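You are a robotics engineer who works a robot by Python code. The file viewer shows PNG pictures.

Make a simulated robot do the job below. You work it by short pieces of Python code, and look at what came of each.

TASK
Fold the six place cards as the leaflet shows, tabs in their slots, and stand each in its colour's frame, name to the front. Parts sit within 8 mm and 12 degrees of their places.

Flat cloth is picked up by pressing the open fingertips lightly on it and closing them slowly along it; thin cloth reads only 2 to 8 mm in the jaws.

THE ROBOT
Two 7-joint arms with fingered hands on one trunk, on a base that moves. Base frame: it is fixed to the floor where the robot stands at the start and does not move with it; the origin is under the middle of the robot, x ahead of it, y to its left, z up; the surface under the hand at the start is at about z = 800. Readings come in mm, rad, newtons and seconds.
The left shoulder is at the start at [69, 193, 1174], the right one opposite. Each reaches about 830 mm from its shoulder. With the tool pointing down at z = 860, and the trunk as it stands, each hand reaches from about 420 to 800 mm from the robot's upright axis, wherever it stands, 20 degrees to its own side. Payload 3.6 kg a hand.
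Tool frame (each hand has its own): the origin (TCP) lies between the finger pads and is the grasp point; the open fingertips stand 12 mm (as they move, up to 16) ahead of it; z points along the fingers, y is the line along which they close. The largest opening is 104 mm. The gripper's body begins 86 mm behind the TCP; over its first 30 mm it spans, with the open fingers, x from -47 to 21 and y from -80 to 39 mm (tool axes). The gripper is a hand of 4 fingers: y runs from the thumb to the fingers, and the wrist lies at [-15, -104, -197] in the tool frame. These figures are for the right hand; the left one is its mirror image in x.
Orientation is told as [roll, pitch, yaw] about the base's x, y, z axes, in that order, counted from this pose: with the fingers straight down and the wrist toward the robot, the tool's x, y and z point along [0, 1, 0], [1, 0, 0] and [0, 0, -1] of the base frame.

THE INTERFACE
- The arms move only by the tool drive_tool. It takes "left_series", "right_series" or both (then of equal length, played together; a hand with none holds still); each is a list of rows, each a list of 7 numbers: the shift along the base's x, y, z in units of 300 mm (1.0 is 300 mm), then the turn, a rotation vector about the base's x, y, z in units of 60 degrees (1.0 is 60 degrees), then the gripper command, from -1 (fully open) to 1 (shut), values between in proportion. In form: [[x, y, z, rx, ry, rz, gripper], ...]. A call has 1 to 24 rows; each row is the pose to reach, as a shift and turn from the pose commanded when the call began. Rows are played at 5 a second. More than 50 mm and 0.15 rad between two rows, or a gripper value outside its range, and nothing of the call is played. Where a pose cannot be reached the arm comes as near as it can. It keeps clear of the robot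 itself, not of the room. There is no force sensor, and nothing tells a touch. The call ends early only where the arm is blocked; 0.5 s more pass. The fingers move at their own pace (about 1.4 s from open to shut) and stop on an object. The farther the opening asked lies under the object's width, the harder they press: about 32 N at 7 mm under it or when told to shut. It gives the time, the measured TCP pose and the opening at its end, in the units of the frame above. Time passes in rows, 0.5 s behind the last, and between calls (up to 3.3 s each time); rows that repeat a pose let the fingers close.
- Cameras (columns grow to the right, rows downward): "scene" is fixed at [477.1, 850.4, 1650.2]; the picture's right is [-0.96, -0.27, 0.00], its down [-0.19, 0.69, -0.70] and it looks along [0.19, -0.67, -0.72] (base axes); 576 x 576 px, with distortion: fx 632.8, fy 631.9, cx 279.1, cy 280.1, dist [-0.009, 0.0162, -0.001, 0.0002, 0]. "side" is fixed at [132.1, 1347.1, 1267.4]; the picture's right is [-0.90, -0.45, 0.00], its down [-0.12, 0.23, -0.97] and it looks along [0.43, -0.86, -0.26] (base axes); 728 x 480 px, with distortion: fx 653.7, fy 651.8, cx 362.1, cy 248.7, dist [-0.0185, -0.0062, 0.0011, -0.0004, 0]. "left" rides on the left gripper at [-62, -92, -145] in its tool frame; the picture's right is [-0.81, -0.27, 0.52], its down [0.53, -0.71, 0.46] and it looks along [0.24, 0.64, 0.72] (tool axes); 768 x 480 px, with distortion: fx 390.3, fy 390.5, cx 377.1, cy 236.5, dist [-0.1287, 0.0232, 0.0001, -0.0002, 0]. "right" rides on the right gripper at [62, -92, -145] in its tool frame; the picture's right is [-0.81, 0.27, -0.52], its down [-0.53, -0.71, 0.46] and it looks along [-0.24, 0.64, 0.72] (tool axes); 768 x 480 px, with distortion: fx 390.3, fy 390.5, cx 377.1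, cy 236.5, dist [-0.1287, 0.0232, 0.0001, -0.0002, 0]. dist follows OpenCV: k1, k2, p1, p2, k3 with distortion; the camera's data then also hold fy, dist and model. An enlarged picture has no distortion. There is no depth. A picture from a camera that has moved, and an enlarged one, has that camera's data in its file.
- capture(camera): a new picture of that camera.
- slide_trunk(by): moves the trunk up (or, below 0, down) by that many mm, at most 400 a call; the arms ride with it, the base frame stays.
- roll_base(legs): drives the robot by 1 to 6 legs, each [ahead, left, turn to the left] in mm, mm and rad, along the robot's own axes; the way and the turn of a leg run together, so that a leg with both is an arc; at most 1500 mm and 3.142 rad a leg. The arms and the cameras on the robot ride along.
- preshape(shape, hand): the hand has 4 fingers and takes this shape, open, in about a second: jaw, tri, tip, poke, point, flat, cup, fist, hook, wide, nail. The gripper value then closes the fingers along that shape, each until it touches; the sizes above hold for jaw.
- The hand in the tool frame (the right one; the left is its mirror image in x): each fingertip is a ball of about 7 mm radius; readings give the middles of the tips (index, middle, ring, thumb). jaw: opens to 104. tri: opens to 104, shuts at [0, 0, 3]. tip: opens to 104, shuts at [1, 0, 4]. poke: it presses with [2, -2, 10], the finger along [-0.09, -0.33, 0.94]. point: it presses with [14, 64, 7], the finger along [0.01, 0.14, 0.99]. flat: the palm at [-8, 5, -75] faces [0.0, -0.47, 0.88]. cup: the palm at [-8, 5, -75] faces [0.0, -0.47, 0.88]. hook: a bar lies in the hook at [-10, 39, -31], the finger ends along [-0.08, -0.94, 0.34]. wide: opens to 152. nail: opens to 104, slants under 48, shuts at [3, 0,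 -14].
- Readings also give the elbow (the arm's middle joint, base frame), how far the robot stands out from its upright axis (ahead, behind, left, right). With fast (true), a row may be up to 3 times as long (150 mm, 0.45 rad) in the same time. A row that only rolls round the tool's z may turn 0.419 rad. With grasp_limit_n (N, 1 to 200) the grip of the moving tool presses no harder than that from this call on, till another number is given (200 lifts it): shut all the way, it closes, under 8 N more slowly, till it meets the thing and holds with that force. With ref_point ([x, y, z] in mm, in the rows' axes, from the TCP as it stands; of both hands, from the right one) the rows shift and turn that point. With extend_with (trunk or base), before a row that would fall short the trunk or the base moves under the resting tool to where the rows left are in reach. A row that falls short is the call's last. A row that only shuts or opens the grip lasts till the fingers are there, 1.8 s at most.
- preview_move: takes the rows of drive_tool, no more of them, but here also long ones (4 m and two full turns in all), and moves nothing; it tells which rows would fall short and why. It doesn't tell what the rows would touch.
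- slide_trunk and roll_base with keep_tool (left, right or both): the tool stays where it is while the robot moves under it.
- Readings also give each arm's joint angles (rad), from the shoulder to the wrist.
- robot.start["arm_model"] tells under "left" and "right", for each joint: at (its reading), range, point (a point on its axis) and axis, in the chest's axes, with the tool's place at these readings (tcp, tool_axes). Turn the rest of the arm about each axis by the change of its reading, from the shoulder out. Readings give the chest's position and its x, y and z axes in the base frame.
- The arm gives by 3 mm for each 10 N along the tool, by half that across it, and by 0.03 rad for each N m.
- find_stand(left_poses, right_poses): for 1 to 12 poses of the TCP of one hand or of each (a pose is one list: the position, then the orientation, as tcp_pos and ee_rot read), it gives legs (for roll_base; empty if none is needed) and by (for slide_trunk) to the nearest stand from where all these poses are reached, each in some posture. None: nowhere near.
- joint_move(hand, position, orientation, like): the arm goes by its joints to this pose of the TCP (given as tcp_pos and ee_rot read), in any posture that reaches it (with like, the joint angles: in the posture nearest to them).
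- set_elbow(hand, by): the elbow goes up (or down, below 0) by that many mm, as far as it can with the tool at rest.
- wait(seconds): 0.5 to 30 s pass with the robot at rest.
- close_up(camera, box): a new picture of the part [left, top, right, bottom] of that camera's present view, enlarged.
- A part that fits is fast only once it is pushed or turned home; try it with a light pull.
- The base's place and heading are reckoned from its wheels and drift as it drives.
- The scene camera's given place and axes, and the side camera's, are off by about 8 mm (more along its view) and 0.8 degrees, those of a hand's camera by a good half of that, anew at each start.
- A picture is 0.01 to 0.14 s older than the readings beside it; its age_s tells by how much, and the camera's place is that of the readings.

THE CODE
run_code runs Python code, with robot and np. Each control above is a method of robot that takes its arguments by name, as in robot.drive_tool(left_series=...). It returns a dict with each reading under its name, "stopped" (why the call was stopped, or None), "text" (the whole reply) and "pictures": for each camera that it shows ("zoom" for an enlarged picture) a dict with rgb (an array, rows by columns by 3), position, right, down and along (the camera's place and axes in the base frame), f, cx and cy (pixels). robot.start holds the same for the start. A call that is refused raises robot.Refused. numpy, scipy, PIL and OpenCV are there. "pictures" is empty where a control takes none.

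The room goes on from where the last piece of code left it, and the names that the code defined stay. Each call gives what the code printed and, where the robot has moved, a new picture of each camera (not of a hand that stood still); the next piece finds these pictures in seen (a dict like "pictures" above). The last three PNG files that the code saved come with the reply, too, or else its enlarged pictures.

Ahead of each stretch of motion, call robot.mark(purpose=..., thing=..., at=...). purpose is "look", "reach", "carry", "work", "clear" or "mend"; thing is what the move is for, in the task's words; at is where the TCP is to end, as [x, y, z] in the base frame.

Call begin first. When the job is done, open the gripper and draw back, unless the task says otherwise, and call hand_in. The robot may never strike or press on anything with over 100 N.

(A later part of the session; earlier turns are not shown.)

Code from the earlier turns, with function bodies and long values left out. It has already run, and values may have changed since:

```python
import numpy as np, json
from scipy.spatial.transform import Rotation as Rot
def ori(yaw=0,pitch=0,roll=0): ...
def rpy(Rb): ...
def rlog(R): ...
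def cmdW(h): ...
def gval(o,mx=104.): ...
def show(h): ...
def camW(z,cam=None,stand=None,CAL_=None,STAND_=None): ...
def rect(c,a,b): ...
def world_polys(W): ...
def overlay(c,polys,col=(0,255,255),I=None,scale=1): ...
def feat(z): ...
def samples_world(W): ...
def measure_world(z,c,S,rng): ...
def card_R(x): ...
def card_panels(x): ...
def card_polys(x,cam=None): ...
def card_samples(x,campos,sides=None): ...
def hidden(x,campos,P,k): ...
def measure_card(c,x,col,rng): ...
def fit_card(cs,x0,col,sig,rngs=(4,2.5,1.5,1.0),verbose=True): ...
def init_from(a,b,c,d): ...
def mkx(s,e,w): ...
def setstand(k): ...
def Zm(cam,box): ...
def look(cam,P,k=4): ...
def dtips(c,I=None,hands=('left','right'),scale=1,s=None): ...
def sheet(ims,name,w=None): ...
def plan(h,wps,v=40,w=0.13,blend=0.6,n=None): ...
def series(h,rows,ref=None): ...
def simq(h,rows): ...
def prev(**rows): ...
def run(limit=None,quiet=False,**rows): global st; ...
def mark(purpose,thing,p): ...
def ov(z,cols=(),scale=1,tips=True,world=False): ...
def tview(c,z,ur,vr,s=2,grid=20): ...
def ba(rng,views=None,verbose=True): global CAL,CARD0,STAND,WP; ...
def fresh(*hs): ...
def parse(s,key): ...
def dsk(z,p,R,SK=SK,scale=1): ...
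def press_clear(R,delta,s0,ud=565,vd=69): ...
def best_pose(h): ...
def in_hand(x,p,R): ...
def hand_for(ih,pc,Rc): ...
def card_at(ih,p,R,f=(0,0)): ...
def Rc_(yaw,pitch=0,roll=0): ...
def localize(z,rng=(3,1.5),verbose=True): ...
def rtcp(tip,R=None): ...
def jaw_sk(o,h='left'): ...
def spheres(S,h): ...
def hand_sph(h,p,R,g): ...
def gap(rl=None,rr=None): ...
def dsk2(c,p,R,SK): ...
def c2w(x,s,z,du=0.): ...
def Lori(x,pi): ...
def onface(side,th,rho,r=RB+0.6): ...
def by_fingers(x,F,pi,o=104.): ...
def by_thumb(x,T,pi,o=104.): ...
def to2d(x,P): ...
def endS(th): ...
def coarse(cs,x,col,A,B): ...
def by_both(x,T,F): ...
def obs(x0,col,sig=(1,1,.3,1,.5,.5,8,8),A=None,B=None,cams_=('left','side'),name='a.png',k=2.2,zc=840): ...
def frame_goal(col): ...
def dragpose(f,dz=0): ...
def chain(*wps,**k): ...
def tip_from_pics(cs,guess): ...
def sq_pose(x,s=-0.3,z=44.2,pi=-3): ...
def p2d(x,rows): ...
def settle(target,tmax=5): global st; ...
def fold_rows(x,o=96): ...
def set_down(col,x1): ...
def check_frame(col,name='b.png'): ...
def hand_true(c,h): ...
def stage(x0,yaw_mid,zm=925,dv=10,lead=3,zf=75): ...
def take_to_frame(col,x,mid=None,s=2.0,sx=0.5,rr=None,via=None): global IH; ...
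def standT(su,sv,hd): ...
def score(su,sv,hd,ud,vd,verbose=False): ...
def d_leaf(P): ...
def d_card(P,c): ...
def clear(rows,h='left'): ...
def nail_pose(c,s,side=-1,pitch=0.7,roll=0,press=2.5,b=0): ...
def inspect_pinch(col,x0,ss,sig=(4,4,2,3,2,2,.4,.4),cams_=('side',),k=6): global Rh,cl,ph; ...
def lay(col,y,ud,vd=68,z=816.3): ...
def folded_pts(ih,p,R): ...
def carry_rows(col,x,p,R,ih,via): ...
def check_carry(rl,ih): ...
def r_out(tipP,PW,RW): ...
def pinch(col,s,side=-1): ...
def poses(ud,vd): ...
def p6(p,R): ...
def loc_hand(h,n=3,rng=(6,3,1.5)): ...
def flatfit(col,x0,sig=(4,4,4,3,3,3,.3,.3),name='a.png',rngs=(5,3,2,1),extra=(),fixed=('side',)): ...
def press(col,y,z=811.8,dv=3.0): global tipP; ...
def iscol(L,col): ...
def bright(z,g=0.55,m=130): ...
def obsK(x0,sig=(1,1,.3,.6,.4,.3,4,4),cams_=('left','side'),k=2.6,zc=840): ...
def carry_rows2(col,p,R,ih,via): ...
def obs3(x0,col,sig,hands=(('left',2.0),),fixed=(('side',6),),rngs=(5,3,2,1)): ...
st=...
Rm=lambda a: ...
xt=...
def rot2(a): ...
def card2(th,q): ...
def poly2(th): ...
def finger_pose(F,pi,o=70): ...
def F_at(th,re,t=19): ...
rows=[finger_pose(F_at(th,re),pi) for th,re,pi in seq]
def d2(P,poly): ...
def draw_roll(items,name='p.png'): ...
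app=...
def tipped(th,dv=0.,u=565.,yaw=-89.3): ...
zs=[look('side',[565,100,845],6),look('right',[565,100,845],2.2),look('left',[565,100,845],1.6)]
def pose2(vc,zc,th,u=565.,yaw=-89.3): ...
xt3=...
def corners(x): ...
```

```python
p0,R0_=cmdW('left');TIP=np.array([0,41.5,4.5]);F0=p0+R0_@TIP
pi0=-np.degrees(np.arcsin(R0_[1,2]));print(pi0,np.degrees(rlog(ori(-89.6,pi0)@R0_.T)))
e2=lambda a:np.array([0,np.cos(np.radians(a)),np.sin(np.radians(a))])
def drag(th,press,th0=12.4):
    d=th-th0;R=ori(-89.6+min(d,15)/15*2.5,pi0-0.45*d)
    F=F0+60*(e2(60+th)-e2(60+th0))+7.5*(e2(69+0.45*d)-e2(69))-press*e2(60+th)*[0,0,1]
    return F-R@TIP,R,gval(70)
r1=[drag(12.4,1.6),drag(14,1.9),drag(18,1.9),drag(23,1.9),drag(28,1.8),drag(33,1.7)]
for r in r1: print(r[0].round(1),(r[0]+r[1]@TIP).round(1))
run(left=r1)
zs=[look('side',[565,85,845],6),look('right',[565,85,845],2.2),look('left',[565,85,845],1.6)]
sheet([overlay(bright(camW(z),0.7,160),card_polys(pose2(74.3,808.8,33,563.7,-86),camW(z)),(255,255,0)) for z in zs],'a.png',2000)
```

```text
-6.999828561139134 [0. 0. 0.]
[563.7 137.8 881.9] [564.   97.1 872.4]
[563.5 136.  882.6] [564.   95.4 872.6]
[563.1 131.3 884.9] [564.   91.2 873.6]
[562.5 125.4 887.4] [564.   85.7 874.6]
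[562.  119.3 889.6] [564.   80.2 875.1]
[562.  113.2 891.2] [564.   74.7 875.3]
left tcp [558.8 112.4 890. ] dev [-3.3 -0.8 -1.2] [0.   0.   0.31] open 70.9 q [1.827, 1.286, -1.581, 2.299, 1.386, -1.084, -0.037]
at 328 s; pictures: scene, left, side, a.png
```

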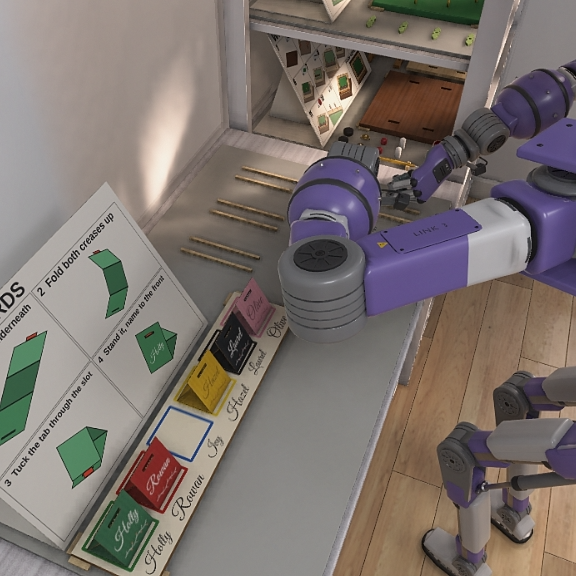

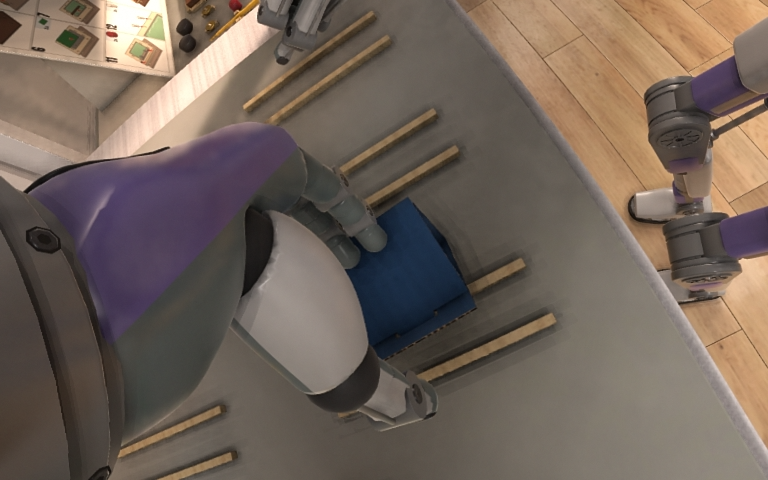

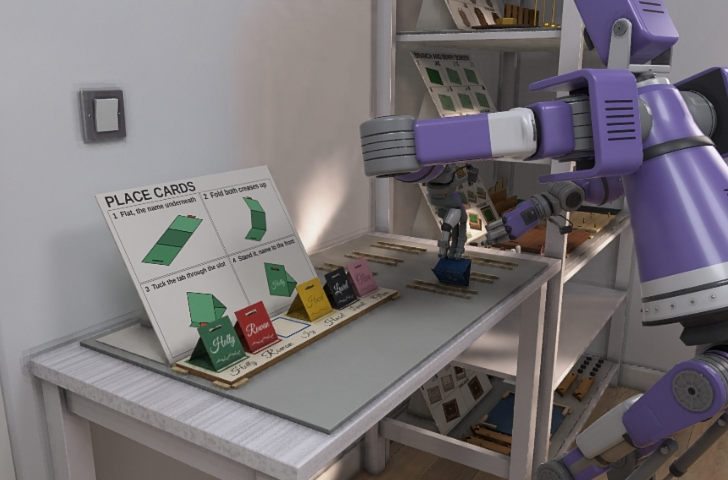

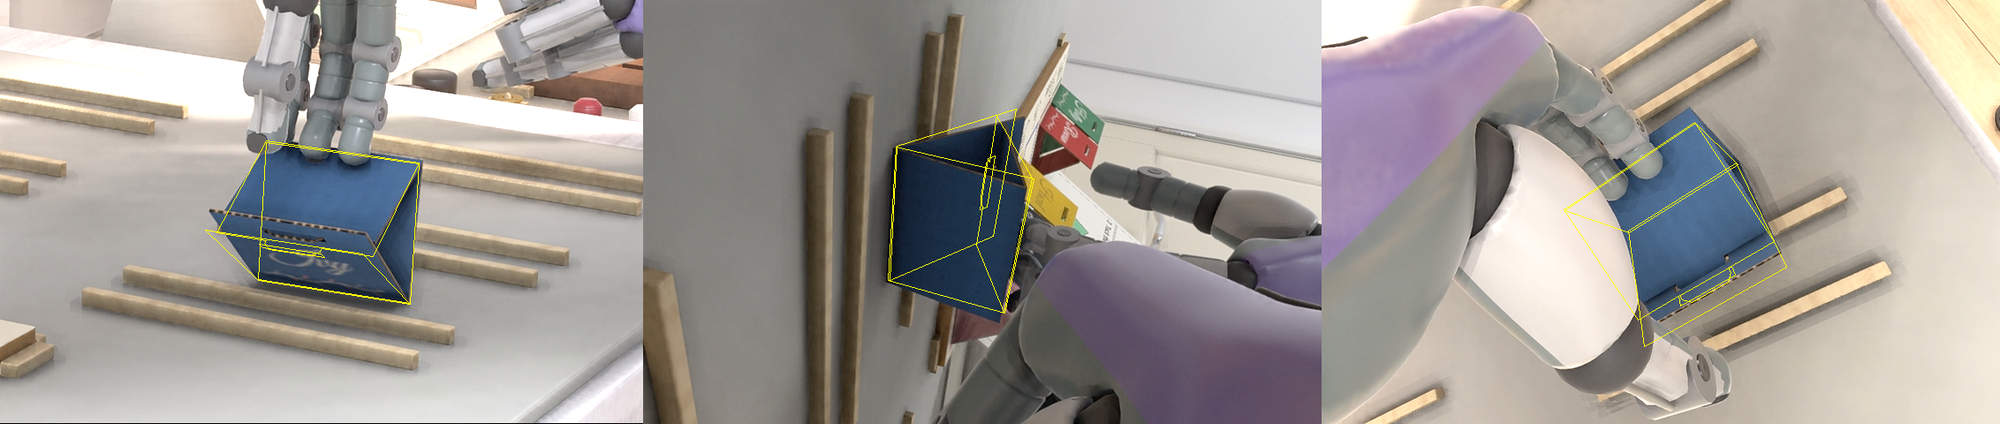

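```python
xt4=obs3(pose2(74.3,808.8,42,563.7,-86),'blue',(5,6,2,6,6,2,1,1),hands=(('left',1.6),('right',2.5)),fixed=(('side',6),),rngs=(10,7,5,3,2,1))
print(corners(xt4));print(st['left_fingertips']);print(gap())
```

```text
localize left 103 [ 0.9 -0.8  0.9] [-0.37 -0.14  0.22]
localize right 216 [-0.8 -1.6  1.5] [-0.03  0.05  0.03]
blue [564.78  68.61 837.75 -87.78 -80.18   1.85 119.55 118.63] n [69, 49, 45] inl 0.83 sd [0.06 0.09 0.2  0.74 0.21 0.77 0.21 0.32]
{'slotcrease': [array([530.7,  71.3, 808. ]), array([598.5,  76.1, 808.4])], 'tabcrease': [array([531.1,  61.1, 867.1]), array([598.9,  65.9, 867.5])], 'top': [array([526.5, 126.5, 854.1]), array([594.3, 131.3, 854.5])]}
[[-6.3, 41.5, 4.2], [11.6, 41.4, 4.9], [27.1, 42.3, 1.1], [0.6, -42.6, 3.2]]
[111]
at 328 s; pictures: a.png
```

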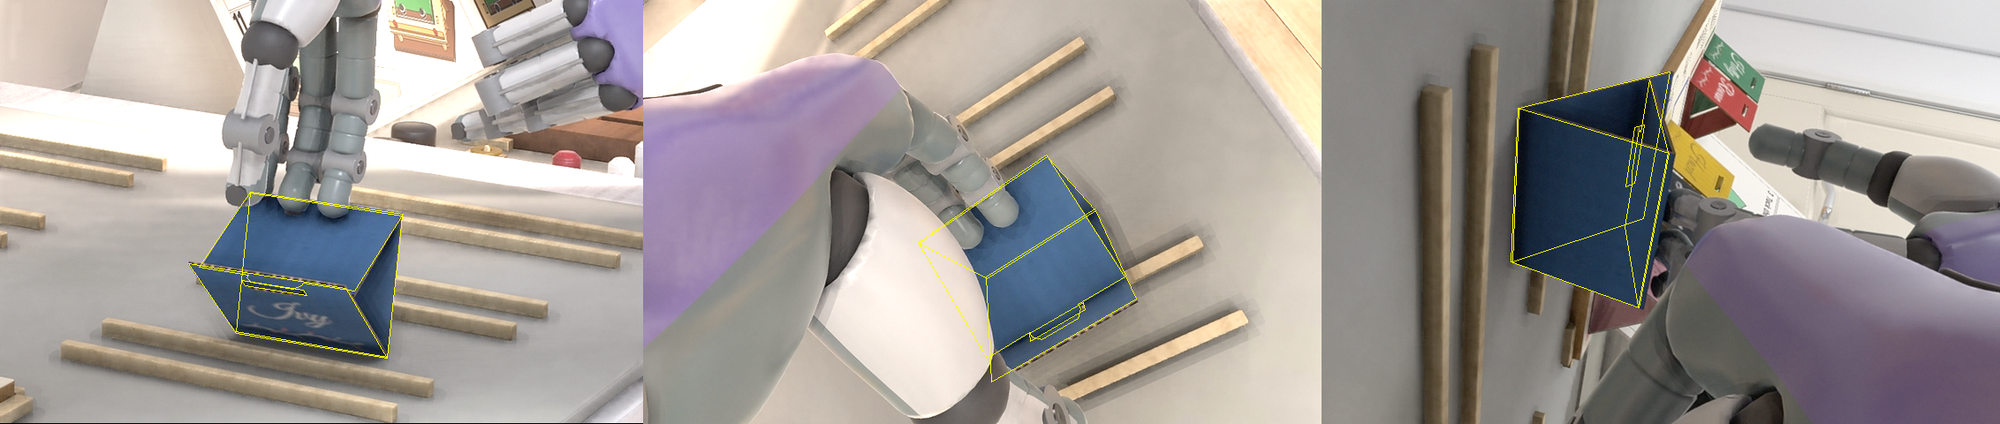

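```python
Cc=np.array([564.,75.3,808.7]);r2=[]
for a,rr_,pi in((94,66.3,-17),(99,66.0,-18),(104,65.7,-19),(109,65.4,-20),(113.5,65.3,-21),(117,65.7,-21.5),(120,66.8,-22),(122,68.2,-22)):
    R=ori(-87.1,pi);r2.append((Cc+rr_*e2(a)-R@TIP,R,gval(70)))
print(gap(r2),simq('left',r2))
run(left=r2)
xt5=obs3(pose2(73.7,808.6,112,564,-87),'blue',(5,6,2,6,6,2,1,1),hands=(('left',1.6),('right',2.5)),fixed=(('side',6),),rngs=(10,7,5,3,2,1))
print(corners(xt5))
```

```text
[107, 101, 95, 89, 83, 79, 75, 73] sim left: err 0.0 margin (np.float64(0.23), 4) q [ 1.83  1.07 -1.56  2.21  1.35 -1.22  0.08] elbow [ 555.  387. 1138.]
left tcp [559.2  77.  883.3] dev [-2.9  1.1 -3. ] [-0.18  0.1   0.35] open 68.4 q [1.841, 1.077, -1.581, 2.218, 1.349, -1.213, 0.099]
localize left 89 [ 2.3 -1.7 -0. ] [-0.11 -0.09  0.16]
localize right 207 [-0.8 -1.6  1.6] [-0.02  0.03  0.  ]
blue [566.95  44.34 813.49 -85.82  -7.85  -0.46 119.97 119.9 ] n [62, 48, 48] inl 0.77 sd [0.08 0.2  0.12 0.15 0.27 0.14 0.28 0.26]
{'slotcrease': [array([530.9,  71.5, 809.7]), array([598.7,  76.4, 809.1])], 'tabcrease': [array([535.2,  12.3, 817.9]), array([603. ,  17.1, 817.3])], 'top': [array([533.3,  44.5, 876.4]), array([601.2,  49.4, 875.9])]}
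at 330 s; pictures: scene, left, side, a.png
```

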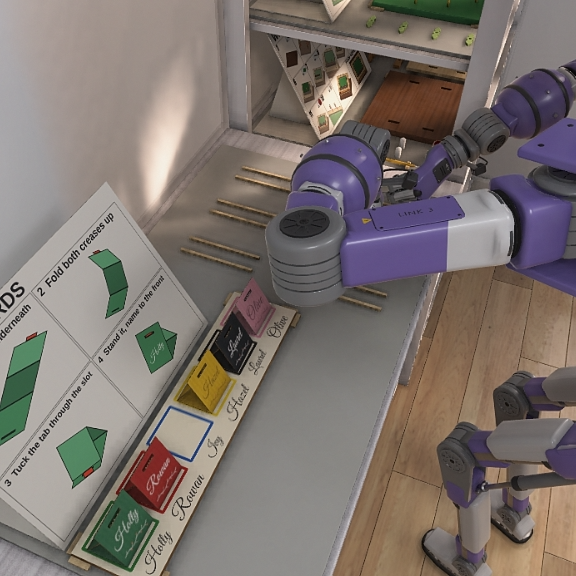

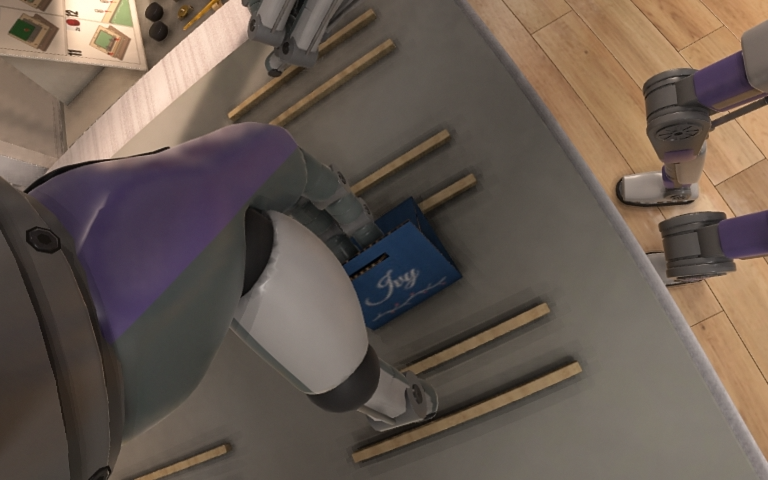

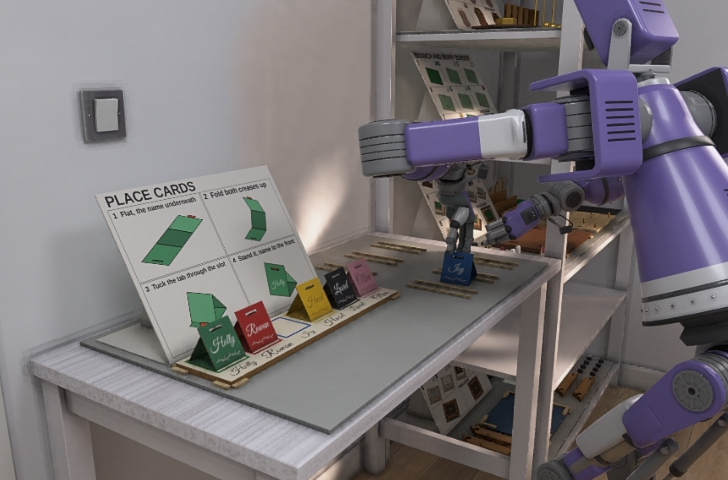

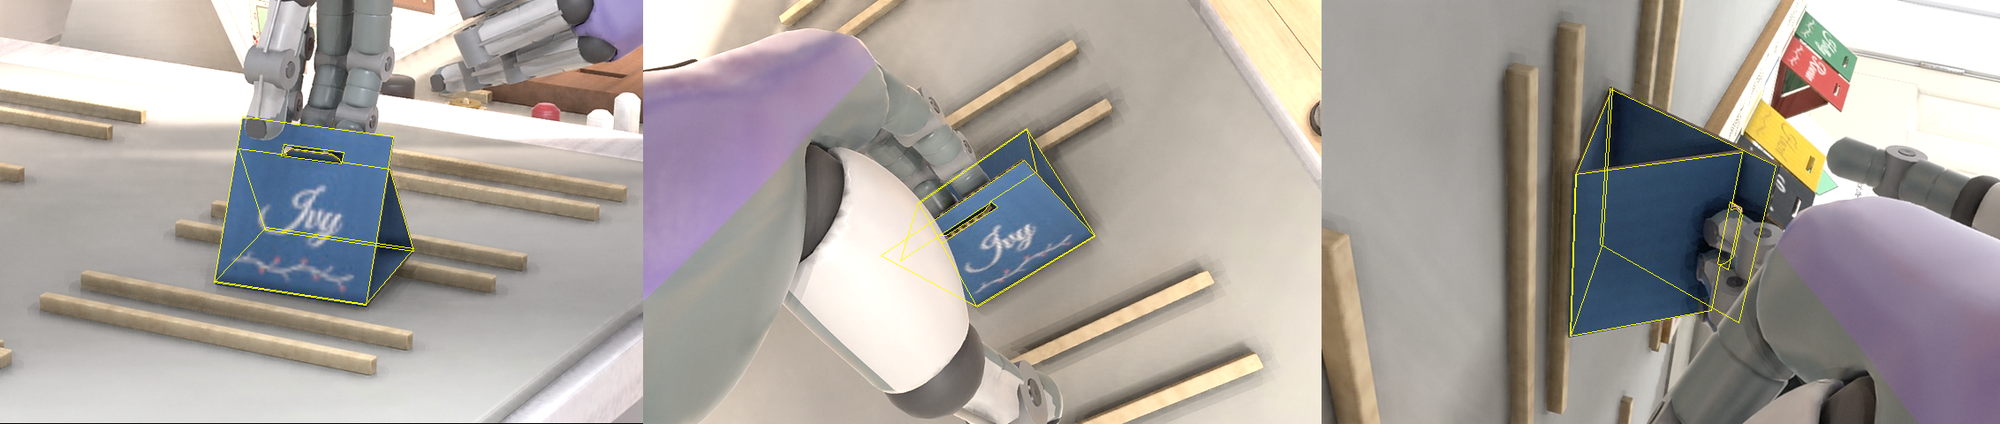

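```python
print(st['text'])
sheet([bright(camW(look('right',[565,40,865],5)),0.7,160),bright(camW(look('left',[565,45,865],3.5)),0.7,160),bright(camW(look('side',[565,45,865],6)),0.7,160)],'a.png',2000)
```

```text
time_s: 329.6
left_tcp_pos: [566.3, 20.0, 883.3]
left_ee_rot: [-0.002, 0.381, -1.618]
left_opening: 68.4
left_shape: jaw
left_fingertips: [[-4.6, 42.1, 2.6], [11.6, 41.4, 4.9], [27.1, 42.3, 1.1], [0.6, -42.6, 3.2]]
left_joint angles: [1.841, 1.077, -1.581, 2.218, 1.349, -1.213, 0.099]
left_elbow: [595.0, 330.9, 1140.1]
right_tcp_pos: [552.9, -158.3, 868.7]
right_ee_rot: [-1.052, 0.047, 1.569]
right_opening: 0.1
right_shape: poke
right_fingertips: [[1.8, -1.5, 3.6], [-9.0, -2.4, -47.0], [-25.1, -7.1, -56.0], [6.7, -3.1, -41.9]]
right_joint angles: [1.651, 0.84, -1.758, 2.035, 0.873, -0.143, -1.042]
right_elbow: [173.6, -418.0, 1081.0]
left joints allow a turn about the tool's z of: [3.316, -2.443]
trunk travel left (down, up): [-407.0, 130.0]
robot x, y, heading: [155.4, 70.6, -0.558]
stands out: [475.0, 260.0, 516.0, 473.0]
chest position: [194.1, 44.7, 1186.0]
chest axes: [[0.7511, -0.4715, -0.4622], [0.5317, 0.8469, 0.0001], [0.3914, -0.2458, 0.8868]]
at 330 s; pictures: a.png
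```

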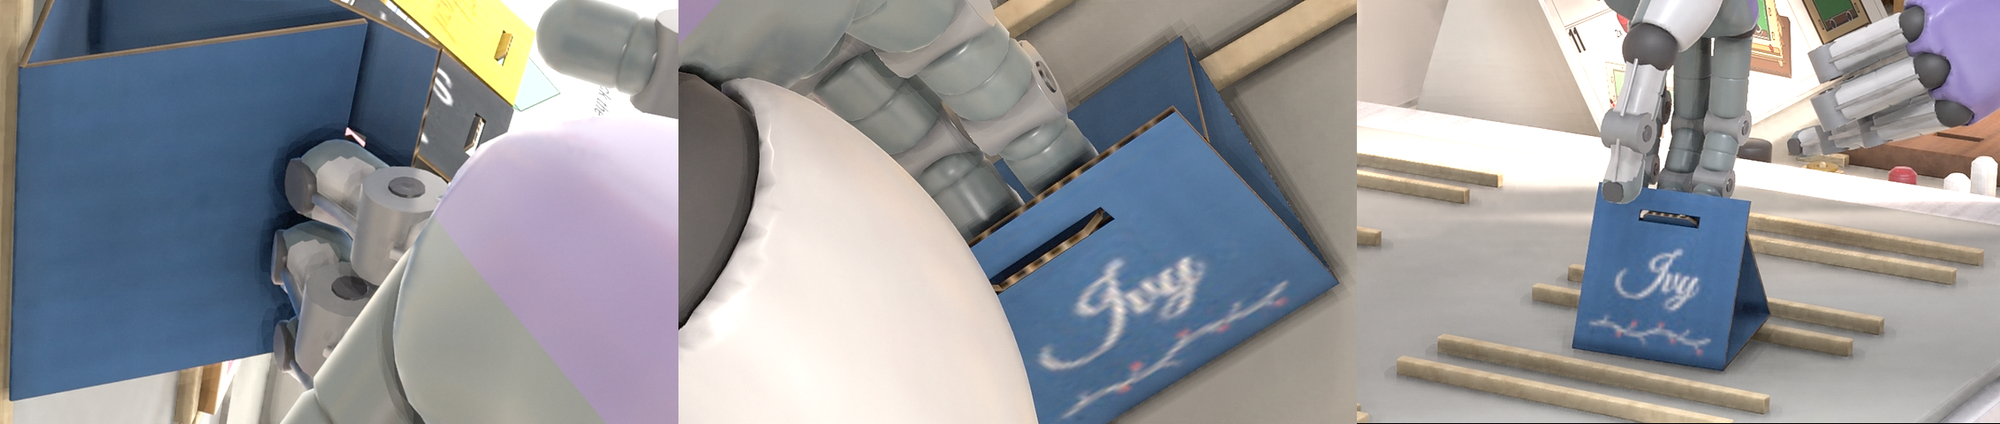

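```python
fresh();show('left');show('right')
l=localize(Zm('left',[0,0,768,480]));pt,Rt=hand_true(l,'left');pc,Rcm=cmdW('left');print(pt.round(1),(pt-pc).round(1),np.degrees(rlog(Rt@Rcm.T)).round(2))
xt5=obs3(xt5,'blue',(3,3,2,3,3,2,1,1),hands=(('left',1.6),('right',2.5)),fixed=(('side',6),),rngs=(5,3,2,1))
Rk=card_R(xt5)
for t in st['left_fingertips']:
    q=Rk.T@(pt+Rt@np.array(t)-xt5[:3]);d=q[[0,2]]-[-30,0]
    print(q.round(1),'along slot panel',(d@[.5,.866]).round(1),'off slot panel',(d@[.866,-.5]).round(1),'off tab face',((q[[0,2]]-[30,0])@[.866,.5]).round(1))
```

```text
left tcp [558.1  76.6 883.9] dev [-4.   0.7 -2.4] [-0.3   0.14  0.26] open 68.4 q [1.841, 1.077, -1.581, 2.218, 1.349, -1.213, 0.099]
right tcp [ 565.4 -101.1  868.4] dev [ 1.7 -0.4 -0.4] [-0.09 -0.14  0.14] open 0.1 q [1.651, 0.84, -1.758, 2.035, 0.873, -0.143, -1.042]
localize left 88 [ 2.4 -1.8 -0.1] [-0.1  -0.05  0.2 ]
[560.9  75.  883.9] [-1.3 -0.9 -2.3] [-0.2  -0.01  0.12]
localize left 88 [ 2.4 -1.8 -0. ] [-0.1  -0.06  0.2 ]
localize right 207 [-0.8 -1.6  1.6] [-0.03  0.02 -0.  ]
blue [566.93  44.56 813.66 -85.82  -7.9   -0.41 120.21 119.86] n [62, 48, 48] inl 0.77 sd [0.08 0.2  0.14 0.14 0.3  0.14 0.34 0.3 ]
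[14.4 -9.5 50.7] along slot panel 66.0 off slot panel 13.1 off tab face 11.8
[12.9  6.7 49.1] along slot panel 64.0 off slot panel 12.7 off tab face 9.8
[15.9 22.1 52. ] along slot panel 68.0 off slot panel 13.8 off tab face 13.8
[-59.4  -3.   92.1] along slot panel 65.1 off slot panel -71.5 off tab face -31.3
at 330 s; pictures: a.png
```

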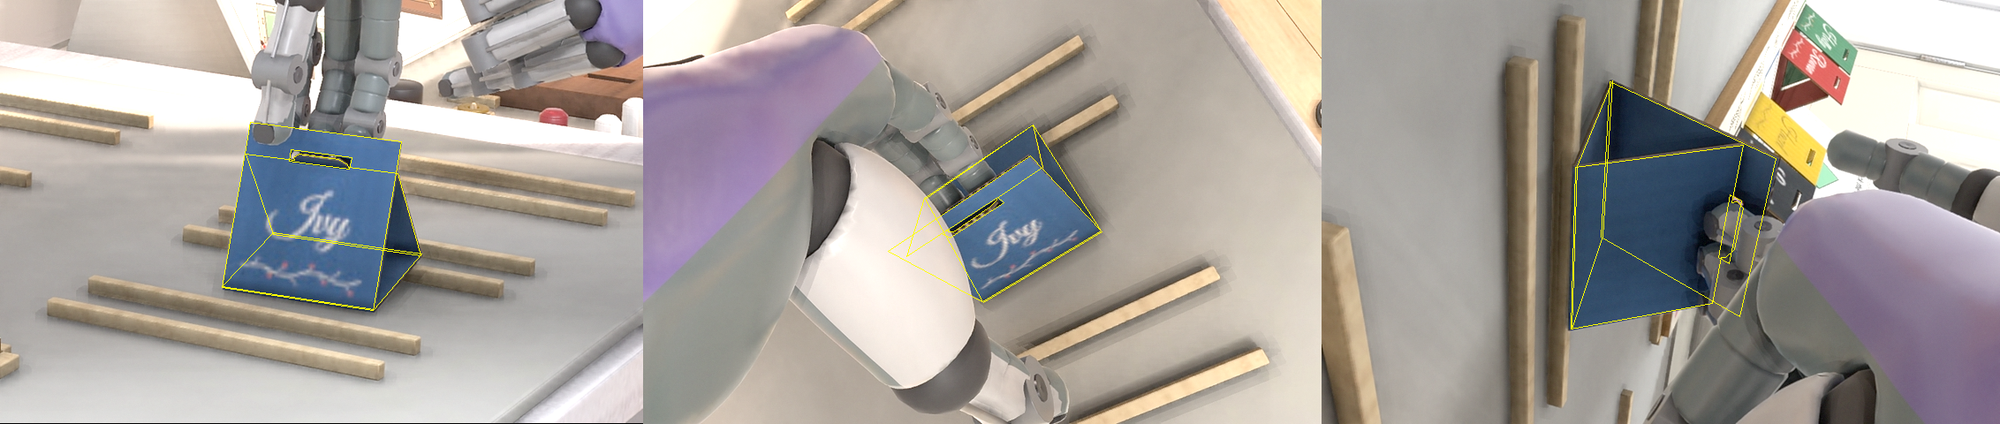

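```python
Rk=card_R(xt5);Rg=Rk@ori(0,-30);print(np.degrees(rlog(Rg@ori(-85.8,-22.1).T)))
OFFC=np.array([1.3,0.9,1.6])
def lip_pose(x,off=0.,a=71.2,du=-2.):
    Rk=card_R(x);return x[:3]+Rk@(np.array([-30,du,0])+a*np.array([.5,0,.866])+off*np.array([.866,0,-.5])),Rk@ori(0,-30)
pg,Rg=lip_pose(xt5);print(pg,pc)
IHb=in_hand(xt5,pg,Rg);pf,Rf=hand_for(IHb,frame_goal('blue')+[-0.5,0,-0.2],Rc_(0));print(pf)
rz=lambda a:Rot.from_euler('z',a,degrees=True).as_matrix()
wps=[(pg+[0,0,16],Rg,1),((590,200,903),rz(-68)@Rf,1),((604,400,903),rz(-36)@Rf,1),((622,490,902),rz(-12)@Rf,1),((645,pf[1],900),rz(-2)@Rf,1),(pf+[0,0,8],Rf,1)]
rl=plan('left',wps)
check_carry(rl,IHb);print(clear(rl));prev(left=rl)
```

```text
[-0.03  0.4  -0.07]
[565.16  47.37 875.51] [562.14  75.9  886.26]
[707.7  500.44 882.26]
23 hand [35 15] card [('green', 95), ('red', 13), ('pink', 39), ('yellow', 13), ('black', 35)] sim left: err 0.0 margin (np.float64(0.31), 4) q [ 1.77  1.64 -1.54  1.26  1.66 -1.22  0.07] elbow [ 433.  505. 1175.]
[(273, 166), (278, 171), (284, 177), (291, 184), (298, 191), (300, 197), (282, 179), (250, 145), (219, 113), (191, 89), (170, 74), (154, 67), (142, 63), (137, 58), (132, 56), (128, 55), (122, 51), (118, 50), (113, 52), (99, 41), (73, 23), (43, 15), (35, 15)]
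sim left: err 0.0 margin (np.float64(0.31), 4) q [ 1.77  1.64 -1.54  1.26  1.66 -1.22  0.07] elbow [ 433.  505. 1175.]
23 rows: every row is in reach | left fingertips at the last pose, as now bent (base frame): [[789.0, 418.0, 865.0], [790.0, 434.0, 865.0], [793.0, 451.0, 867.0], [716.0, 430.0, 908.0]]
at 330 s; pictures: scene, side
```

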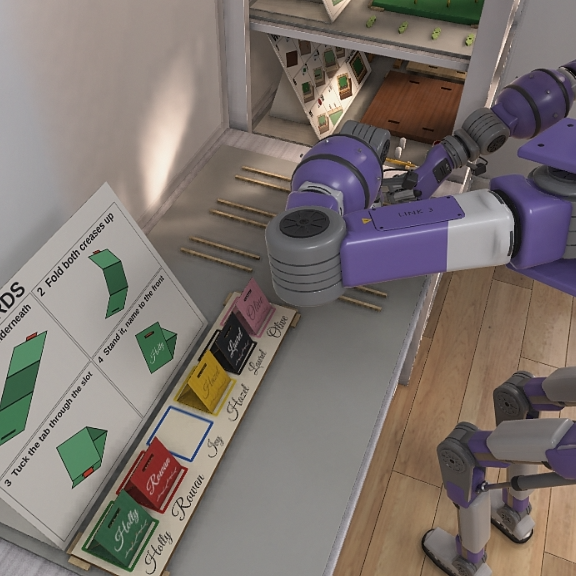

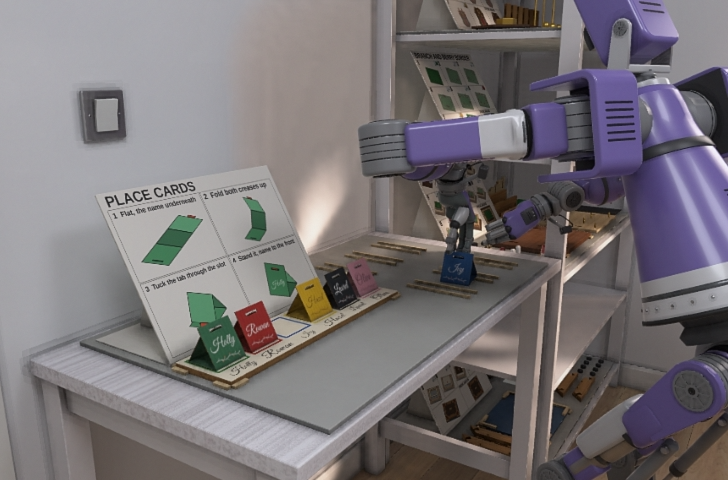

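```python
OFFC=np.array([1.3,0.9,1.3])
mark('mend','blue place card, pinch its top lip',pg+OFFC)
rr=[(lip_pose(xt5,o_,a_)[0]+OFFC,Rg,gval(op)) for o_,a_,op in((-25,71.5,70),(-17,72,68),(-9,72,56),(-3,71.6,42),(0,71.3,30),(0,71.2,20))]
run(left=rr)
fresh('left')
def lipcheck(x):
    l=localize(Zm('left',[0,0,768,480]));pt,Rt=hand_true(l,'left');pc,Rcm=cmdW('left');print('true-cmd',(pt-pc).round(1),np.degrees(rlog(Rt@Rcm.T)).round(2))
    Rk=card_R(x)
    for t in st['left_fingertips']:
        q=Rk.T@(pt+Rt@np.array(t)-x[:3]);d=q[[0,2]]-[-30,0]
        print(t,'b',q[1].round(1),'along',(d@[.5,.866]).round(1),'off slot panel',(d@[.866,-.5]).round(1),'off tab face',((q[[0,2]]-[30,0])@[.866,.5]).round(1))
xt6=obs3(xt5,'blue',(3,3,2,3,3,2,1,1),hands=(('left',2.0),('right',2.5)),fixed=(('side',6),),rngs=(5,3,2,1));lipcheck(xt6)
```

```text
left tcp [563.7  48.7 876. ] dev [-2.8  0.4 -0.8] [ 0.25 -0.12  0.11] open 20.1 q [1.866, 0.97, -1.616, 2.145, 1.335, -1.208, 0.157]
localize left 93 [ 1.  -1.4 -1.3] [-0.01 -0.11  0.1 ]
localize right 207 [-0.8 -1.6  1.6] [-0.02  0.04  0.01]
blue [566.93  44.72 813.76 -85.65  -7.97  -0.34 120.33 119.54] n [62, 44, 50] inl 0.76 sd [0.08 0.18 0.11 0.13 0.27 0.15 0.25 0.24]
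localize left 93 [ 0.9 -1.4 -1.3] [-0.02 -0.12  0.11]
true-cmd [-0.9 -1.6 -1.6] [ 0.07 -0.3  -0.08]
[-6.2, 16.6, 4.0] b -7.8 along 67.1 off slot panel 17.6 off tab face 15.0
[10.5, 17.2, 2.8] b 8.9 along 68.4 off slot panel 18.3 off tab face 16.5
[27.9, 17.8, 1.4] b 26.2 along 69.9 off slot panel 18.9 off tab face 18.1
[-0.3, -17.1, 3.4] b -1.8 along 67.9 off slot panel -16.0 off tab face -1.2
at 332 s; pictures: scene, left, side, a.png
```

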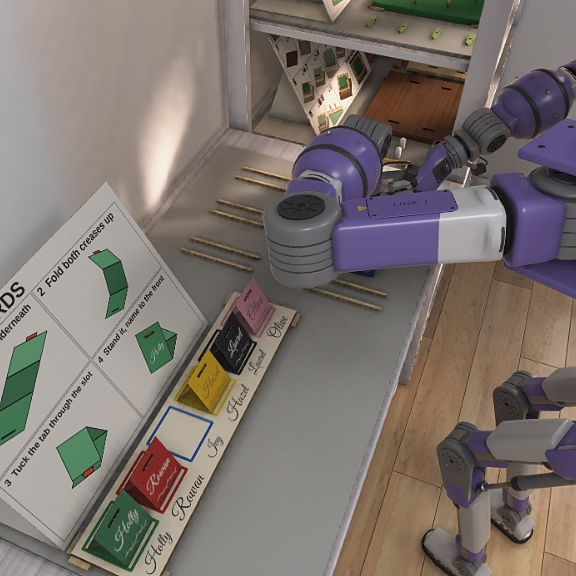

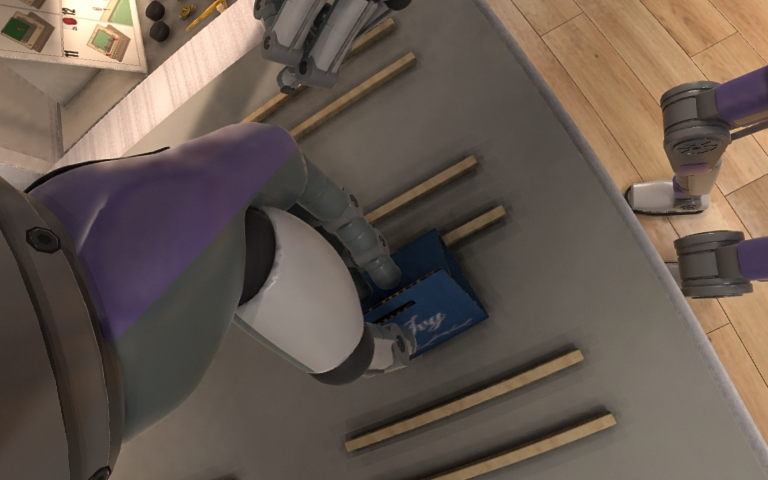

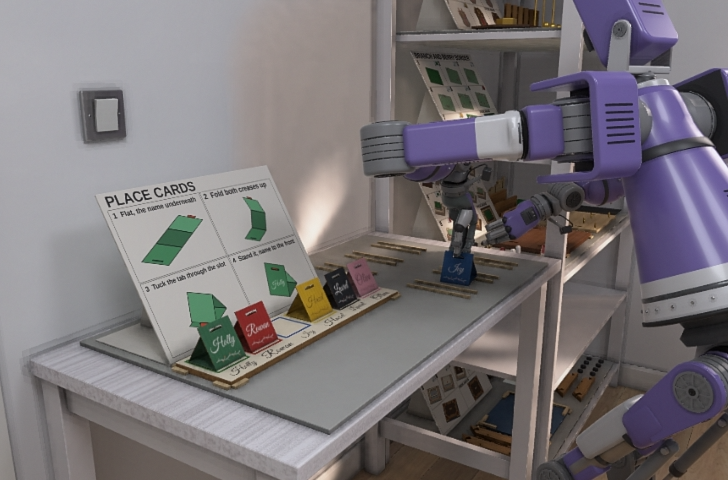

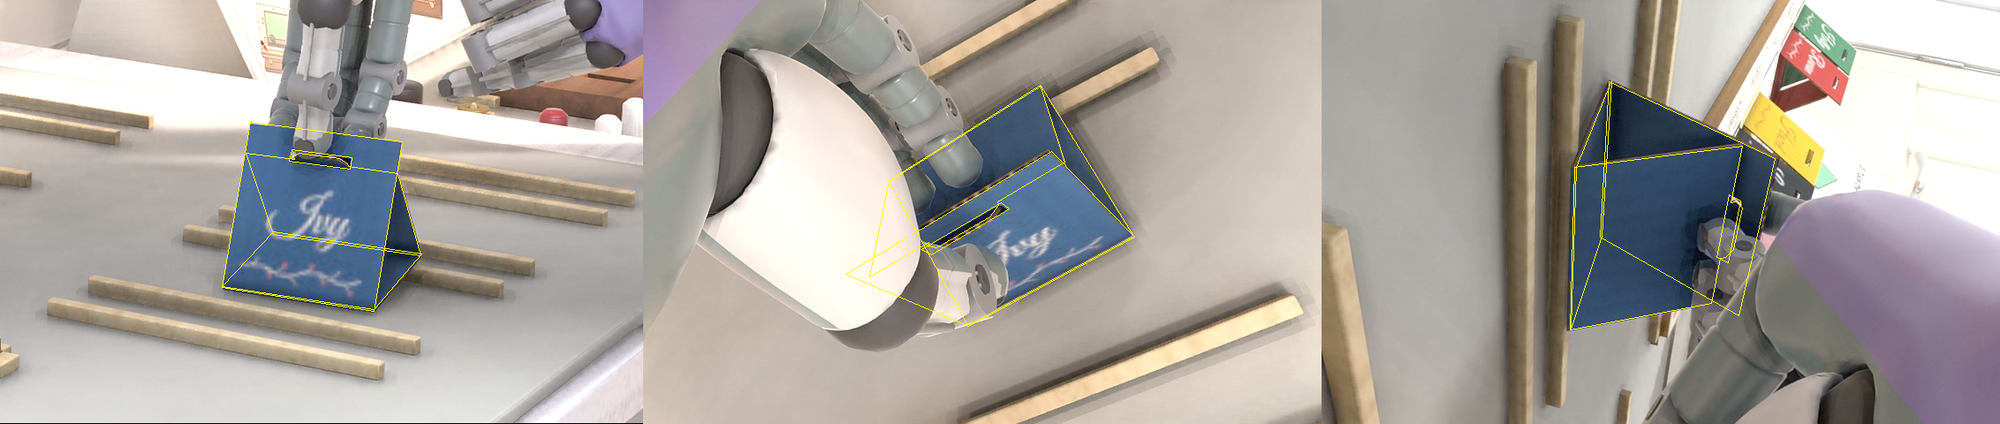

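```python
p,R=cmdW('left');p1=p+R@[0,-0.6,0]
run(left=[(p1,R,gval(10)),(p1,R,gval(3)),(p1,R,gval(0)),(p1,R,gval(0))],limit=8)
print(st['left_fingertips'])
xt7=obs3(xt6,'blue',(3,3,2,3,4,2,1.5,1.5),hands=(('left',2.0),('right',2.5)),fixed=(('side',6),),rngs=(5,3,2,1));lipcheck(xt7)
```

```text
left tcp [563.5  47.7 875.7] dev [-2.9 -1.2 -1.3] [ 0.25 -0.07  0.13] open 2.8 q [1.866, 0.972, -1.616, 2.143, 1.337, -1.206, 0.154]
[[-6.1, 6.0, 3.0], [10.9, 6.1, 3.4], [26.6, 3.4, 0.2], [-0.6, -6.5, 2.2]]
localize left 95 [ 0.4 -0.6  0.9] [-0.01 -0.12  0.14]
localize right 207 [-0.8 -1.5  1.5] [-0.02  0.04  0.01]
blue [566.45  46.04 813.61 -79.36  -6.68  -0.33 119.31 120.67] n [61, 43, 53] inl 0.75 sd [0.08 0.19 0.1  0.13 0.2  0.12 0.24 0.22]
localize left 95 [ 0.4 -0.6  1. ] [-0.02 -0.12  0.13]
true-cmd [-0.1 -1.9 -1.7] [ 0.07 -0.26 -0.11]
[-6.1, 6.0, 3.0] b -6.9 along 68.1 off slot panel 6.1 off tab face 10.1
[10.9, 6.1, 3.4] b 10.0 along 68.5 off slot panel 8.0 off tab face 11.4
[26.6, 3.4, 0.2] b 25.8 along 72.4 off slot panel 6.9 off tab face 14.2
[-0.6, -6.5, 2.2] b -0.1 along 68.9 off slot panel -5.8 off tab face 4.9
at 335 s; pictures: scene, left, side, a.png
```

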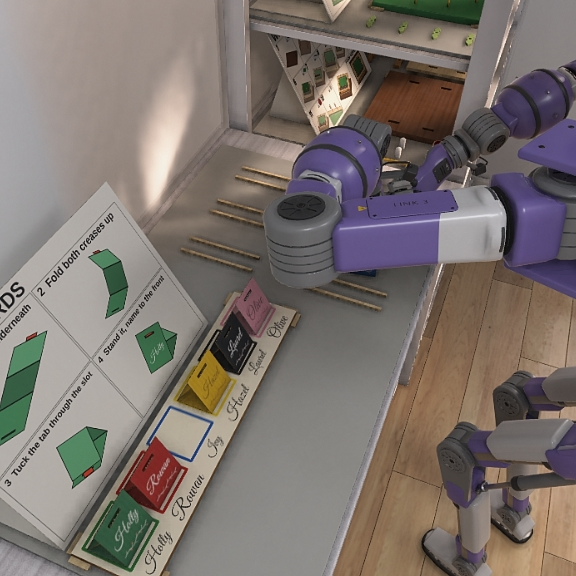

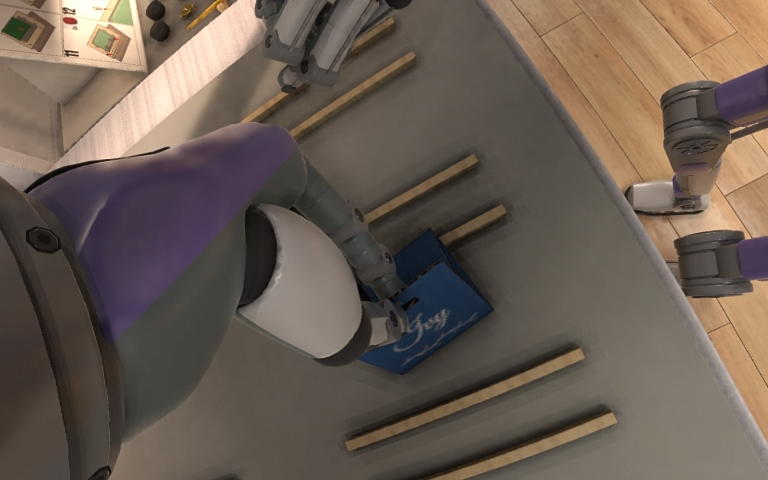

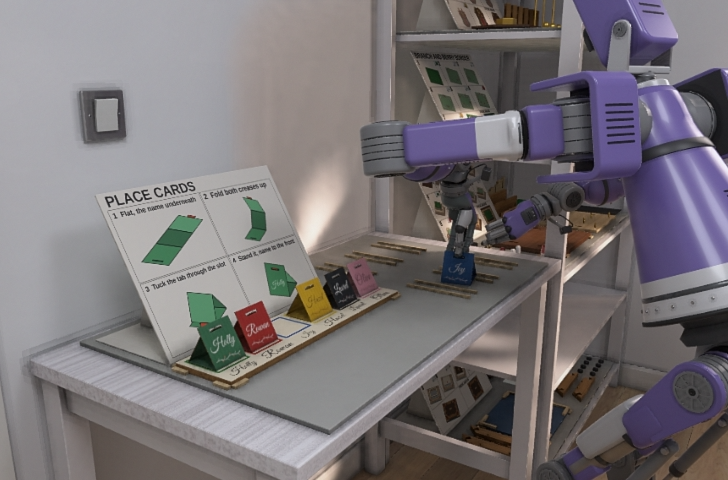

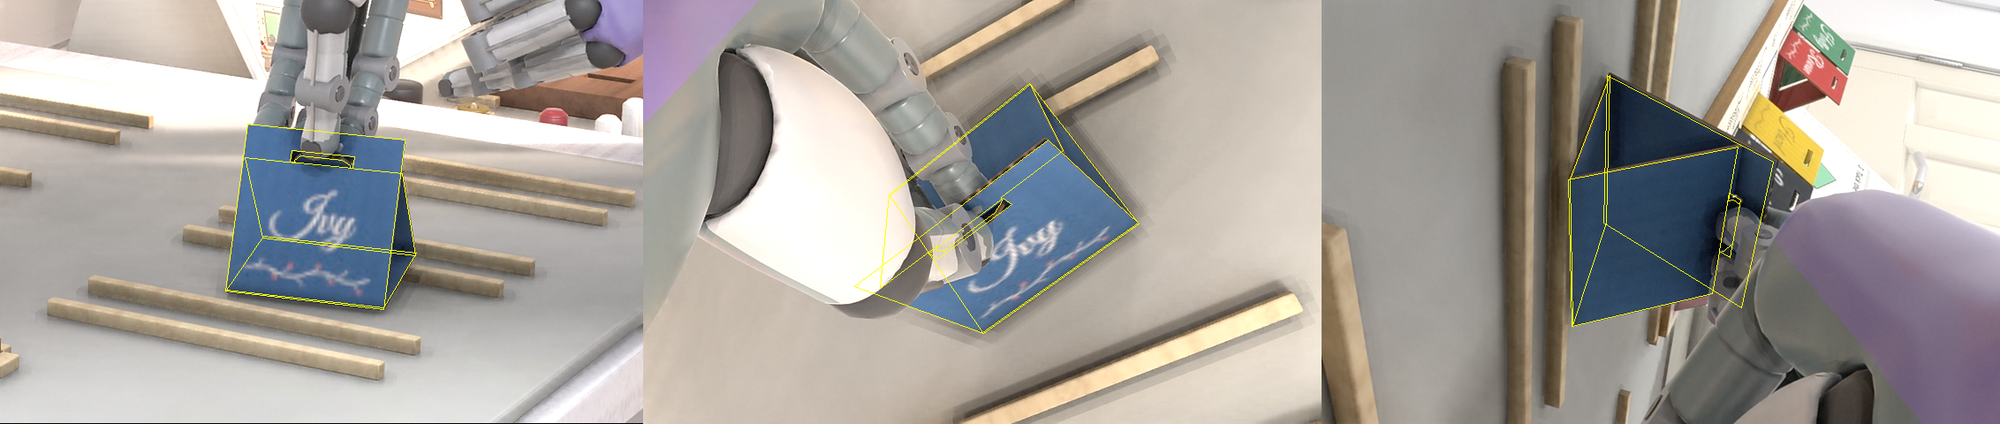

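```python
p,R=cmdW('left');IHb=in_hand(xt7,p,R)
pf,Rf=hand_for(IHb,frame_goal('blue')+[-0.5,0,-0.2],Rc_(0))
mark('carry','blue place card',pf)
p1,R1=hand_for(IHb,xt7[:3]+[1,14,17],Rc_(-79)@Rot.from_euler('y',-3,degrees=True).as_matrix())
run(left=plan('left',[(p+[0,2,9],R,None,8),(p1,R1,None,10)]))
x1=card_at(IHb,*cmdW('left'));print(x1.round(1))
x1=obs3(np.r_[x1[:6],119.5,120.5],'blue',(3,3,3,4,5,4,1.5,1.5),hands=(('left',2.0),('right',2.5)),fixed=(('side',6),),rngs=(6,4,3,2,1));lipcheck(x1)
```

```text
left tcp [564.4  57.7 892.9] dev [-3.4 -1.1 -1.2] [ 0.18 -0.17  0.25] open 2.4 q [1.908, 0.963, -1.602, 2.142, 1.395, -1.299, 0.161]
[567.4  60.  830.6 -79.   -3.    0.    0.    0. ]
localize left 108 [ 0.4 -0.7 -0.3] [ 0.   -0.02  0.15]
localize right 214 [-0.9 -1.7  1.8] [0.   0.02 0.02]
blue [568.63  62.42 830.79 -78.57  -2.61   2.41 121.01 119.44] n [57, 40, 42] inl 0.75 sd [0.1  0.18 0.13 0.17 0.22 0.15 0.29 0.35]
localize left 108 [ 0.4 -0.7 -0.3] [-0.   -0.02  0.16]
true-cmd [-0.9 -2.  -2.1] [ 0.11 -0.15 -0.06]
[-5.6, 7.2, 4.6] b -6.7 along 67.3 off slot panel 8.9 off tab face 10.8
[10.9, 6.1, 3.4] b 9.8 along 68.7 off slot panel 10.0 off tab face 12.6
[27.9, 3.6, 0.3] b 26.9 along 72.0 off slot panel 9.6 off tab face 15.2
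[-1.2, -5.9, 2.0] b -0.7 along 69.6 off slot panel -3.6 off tab face 6.6
at 336 s; pictures: scene, left, side, a.png
```

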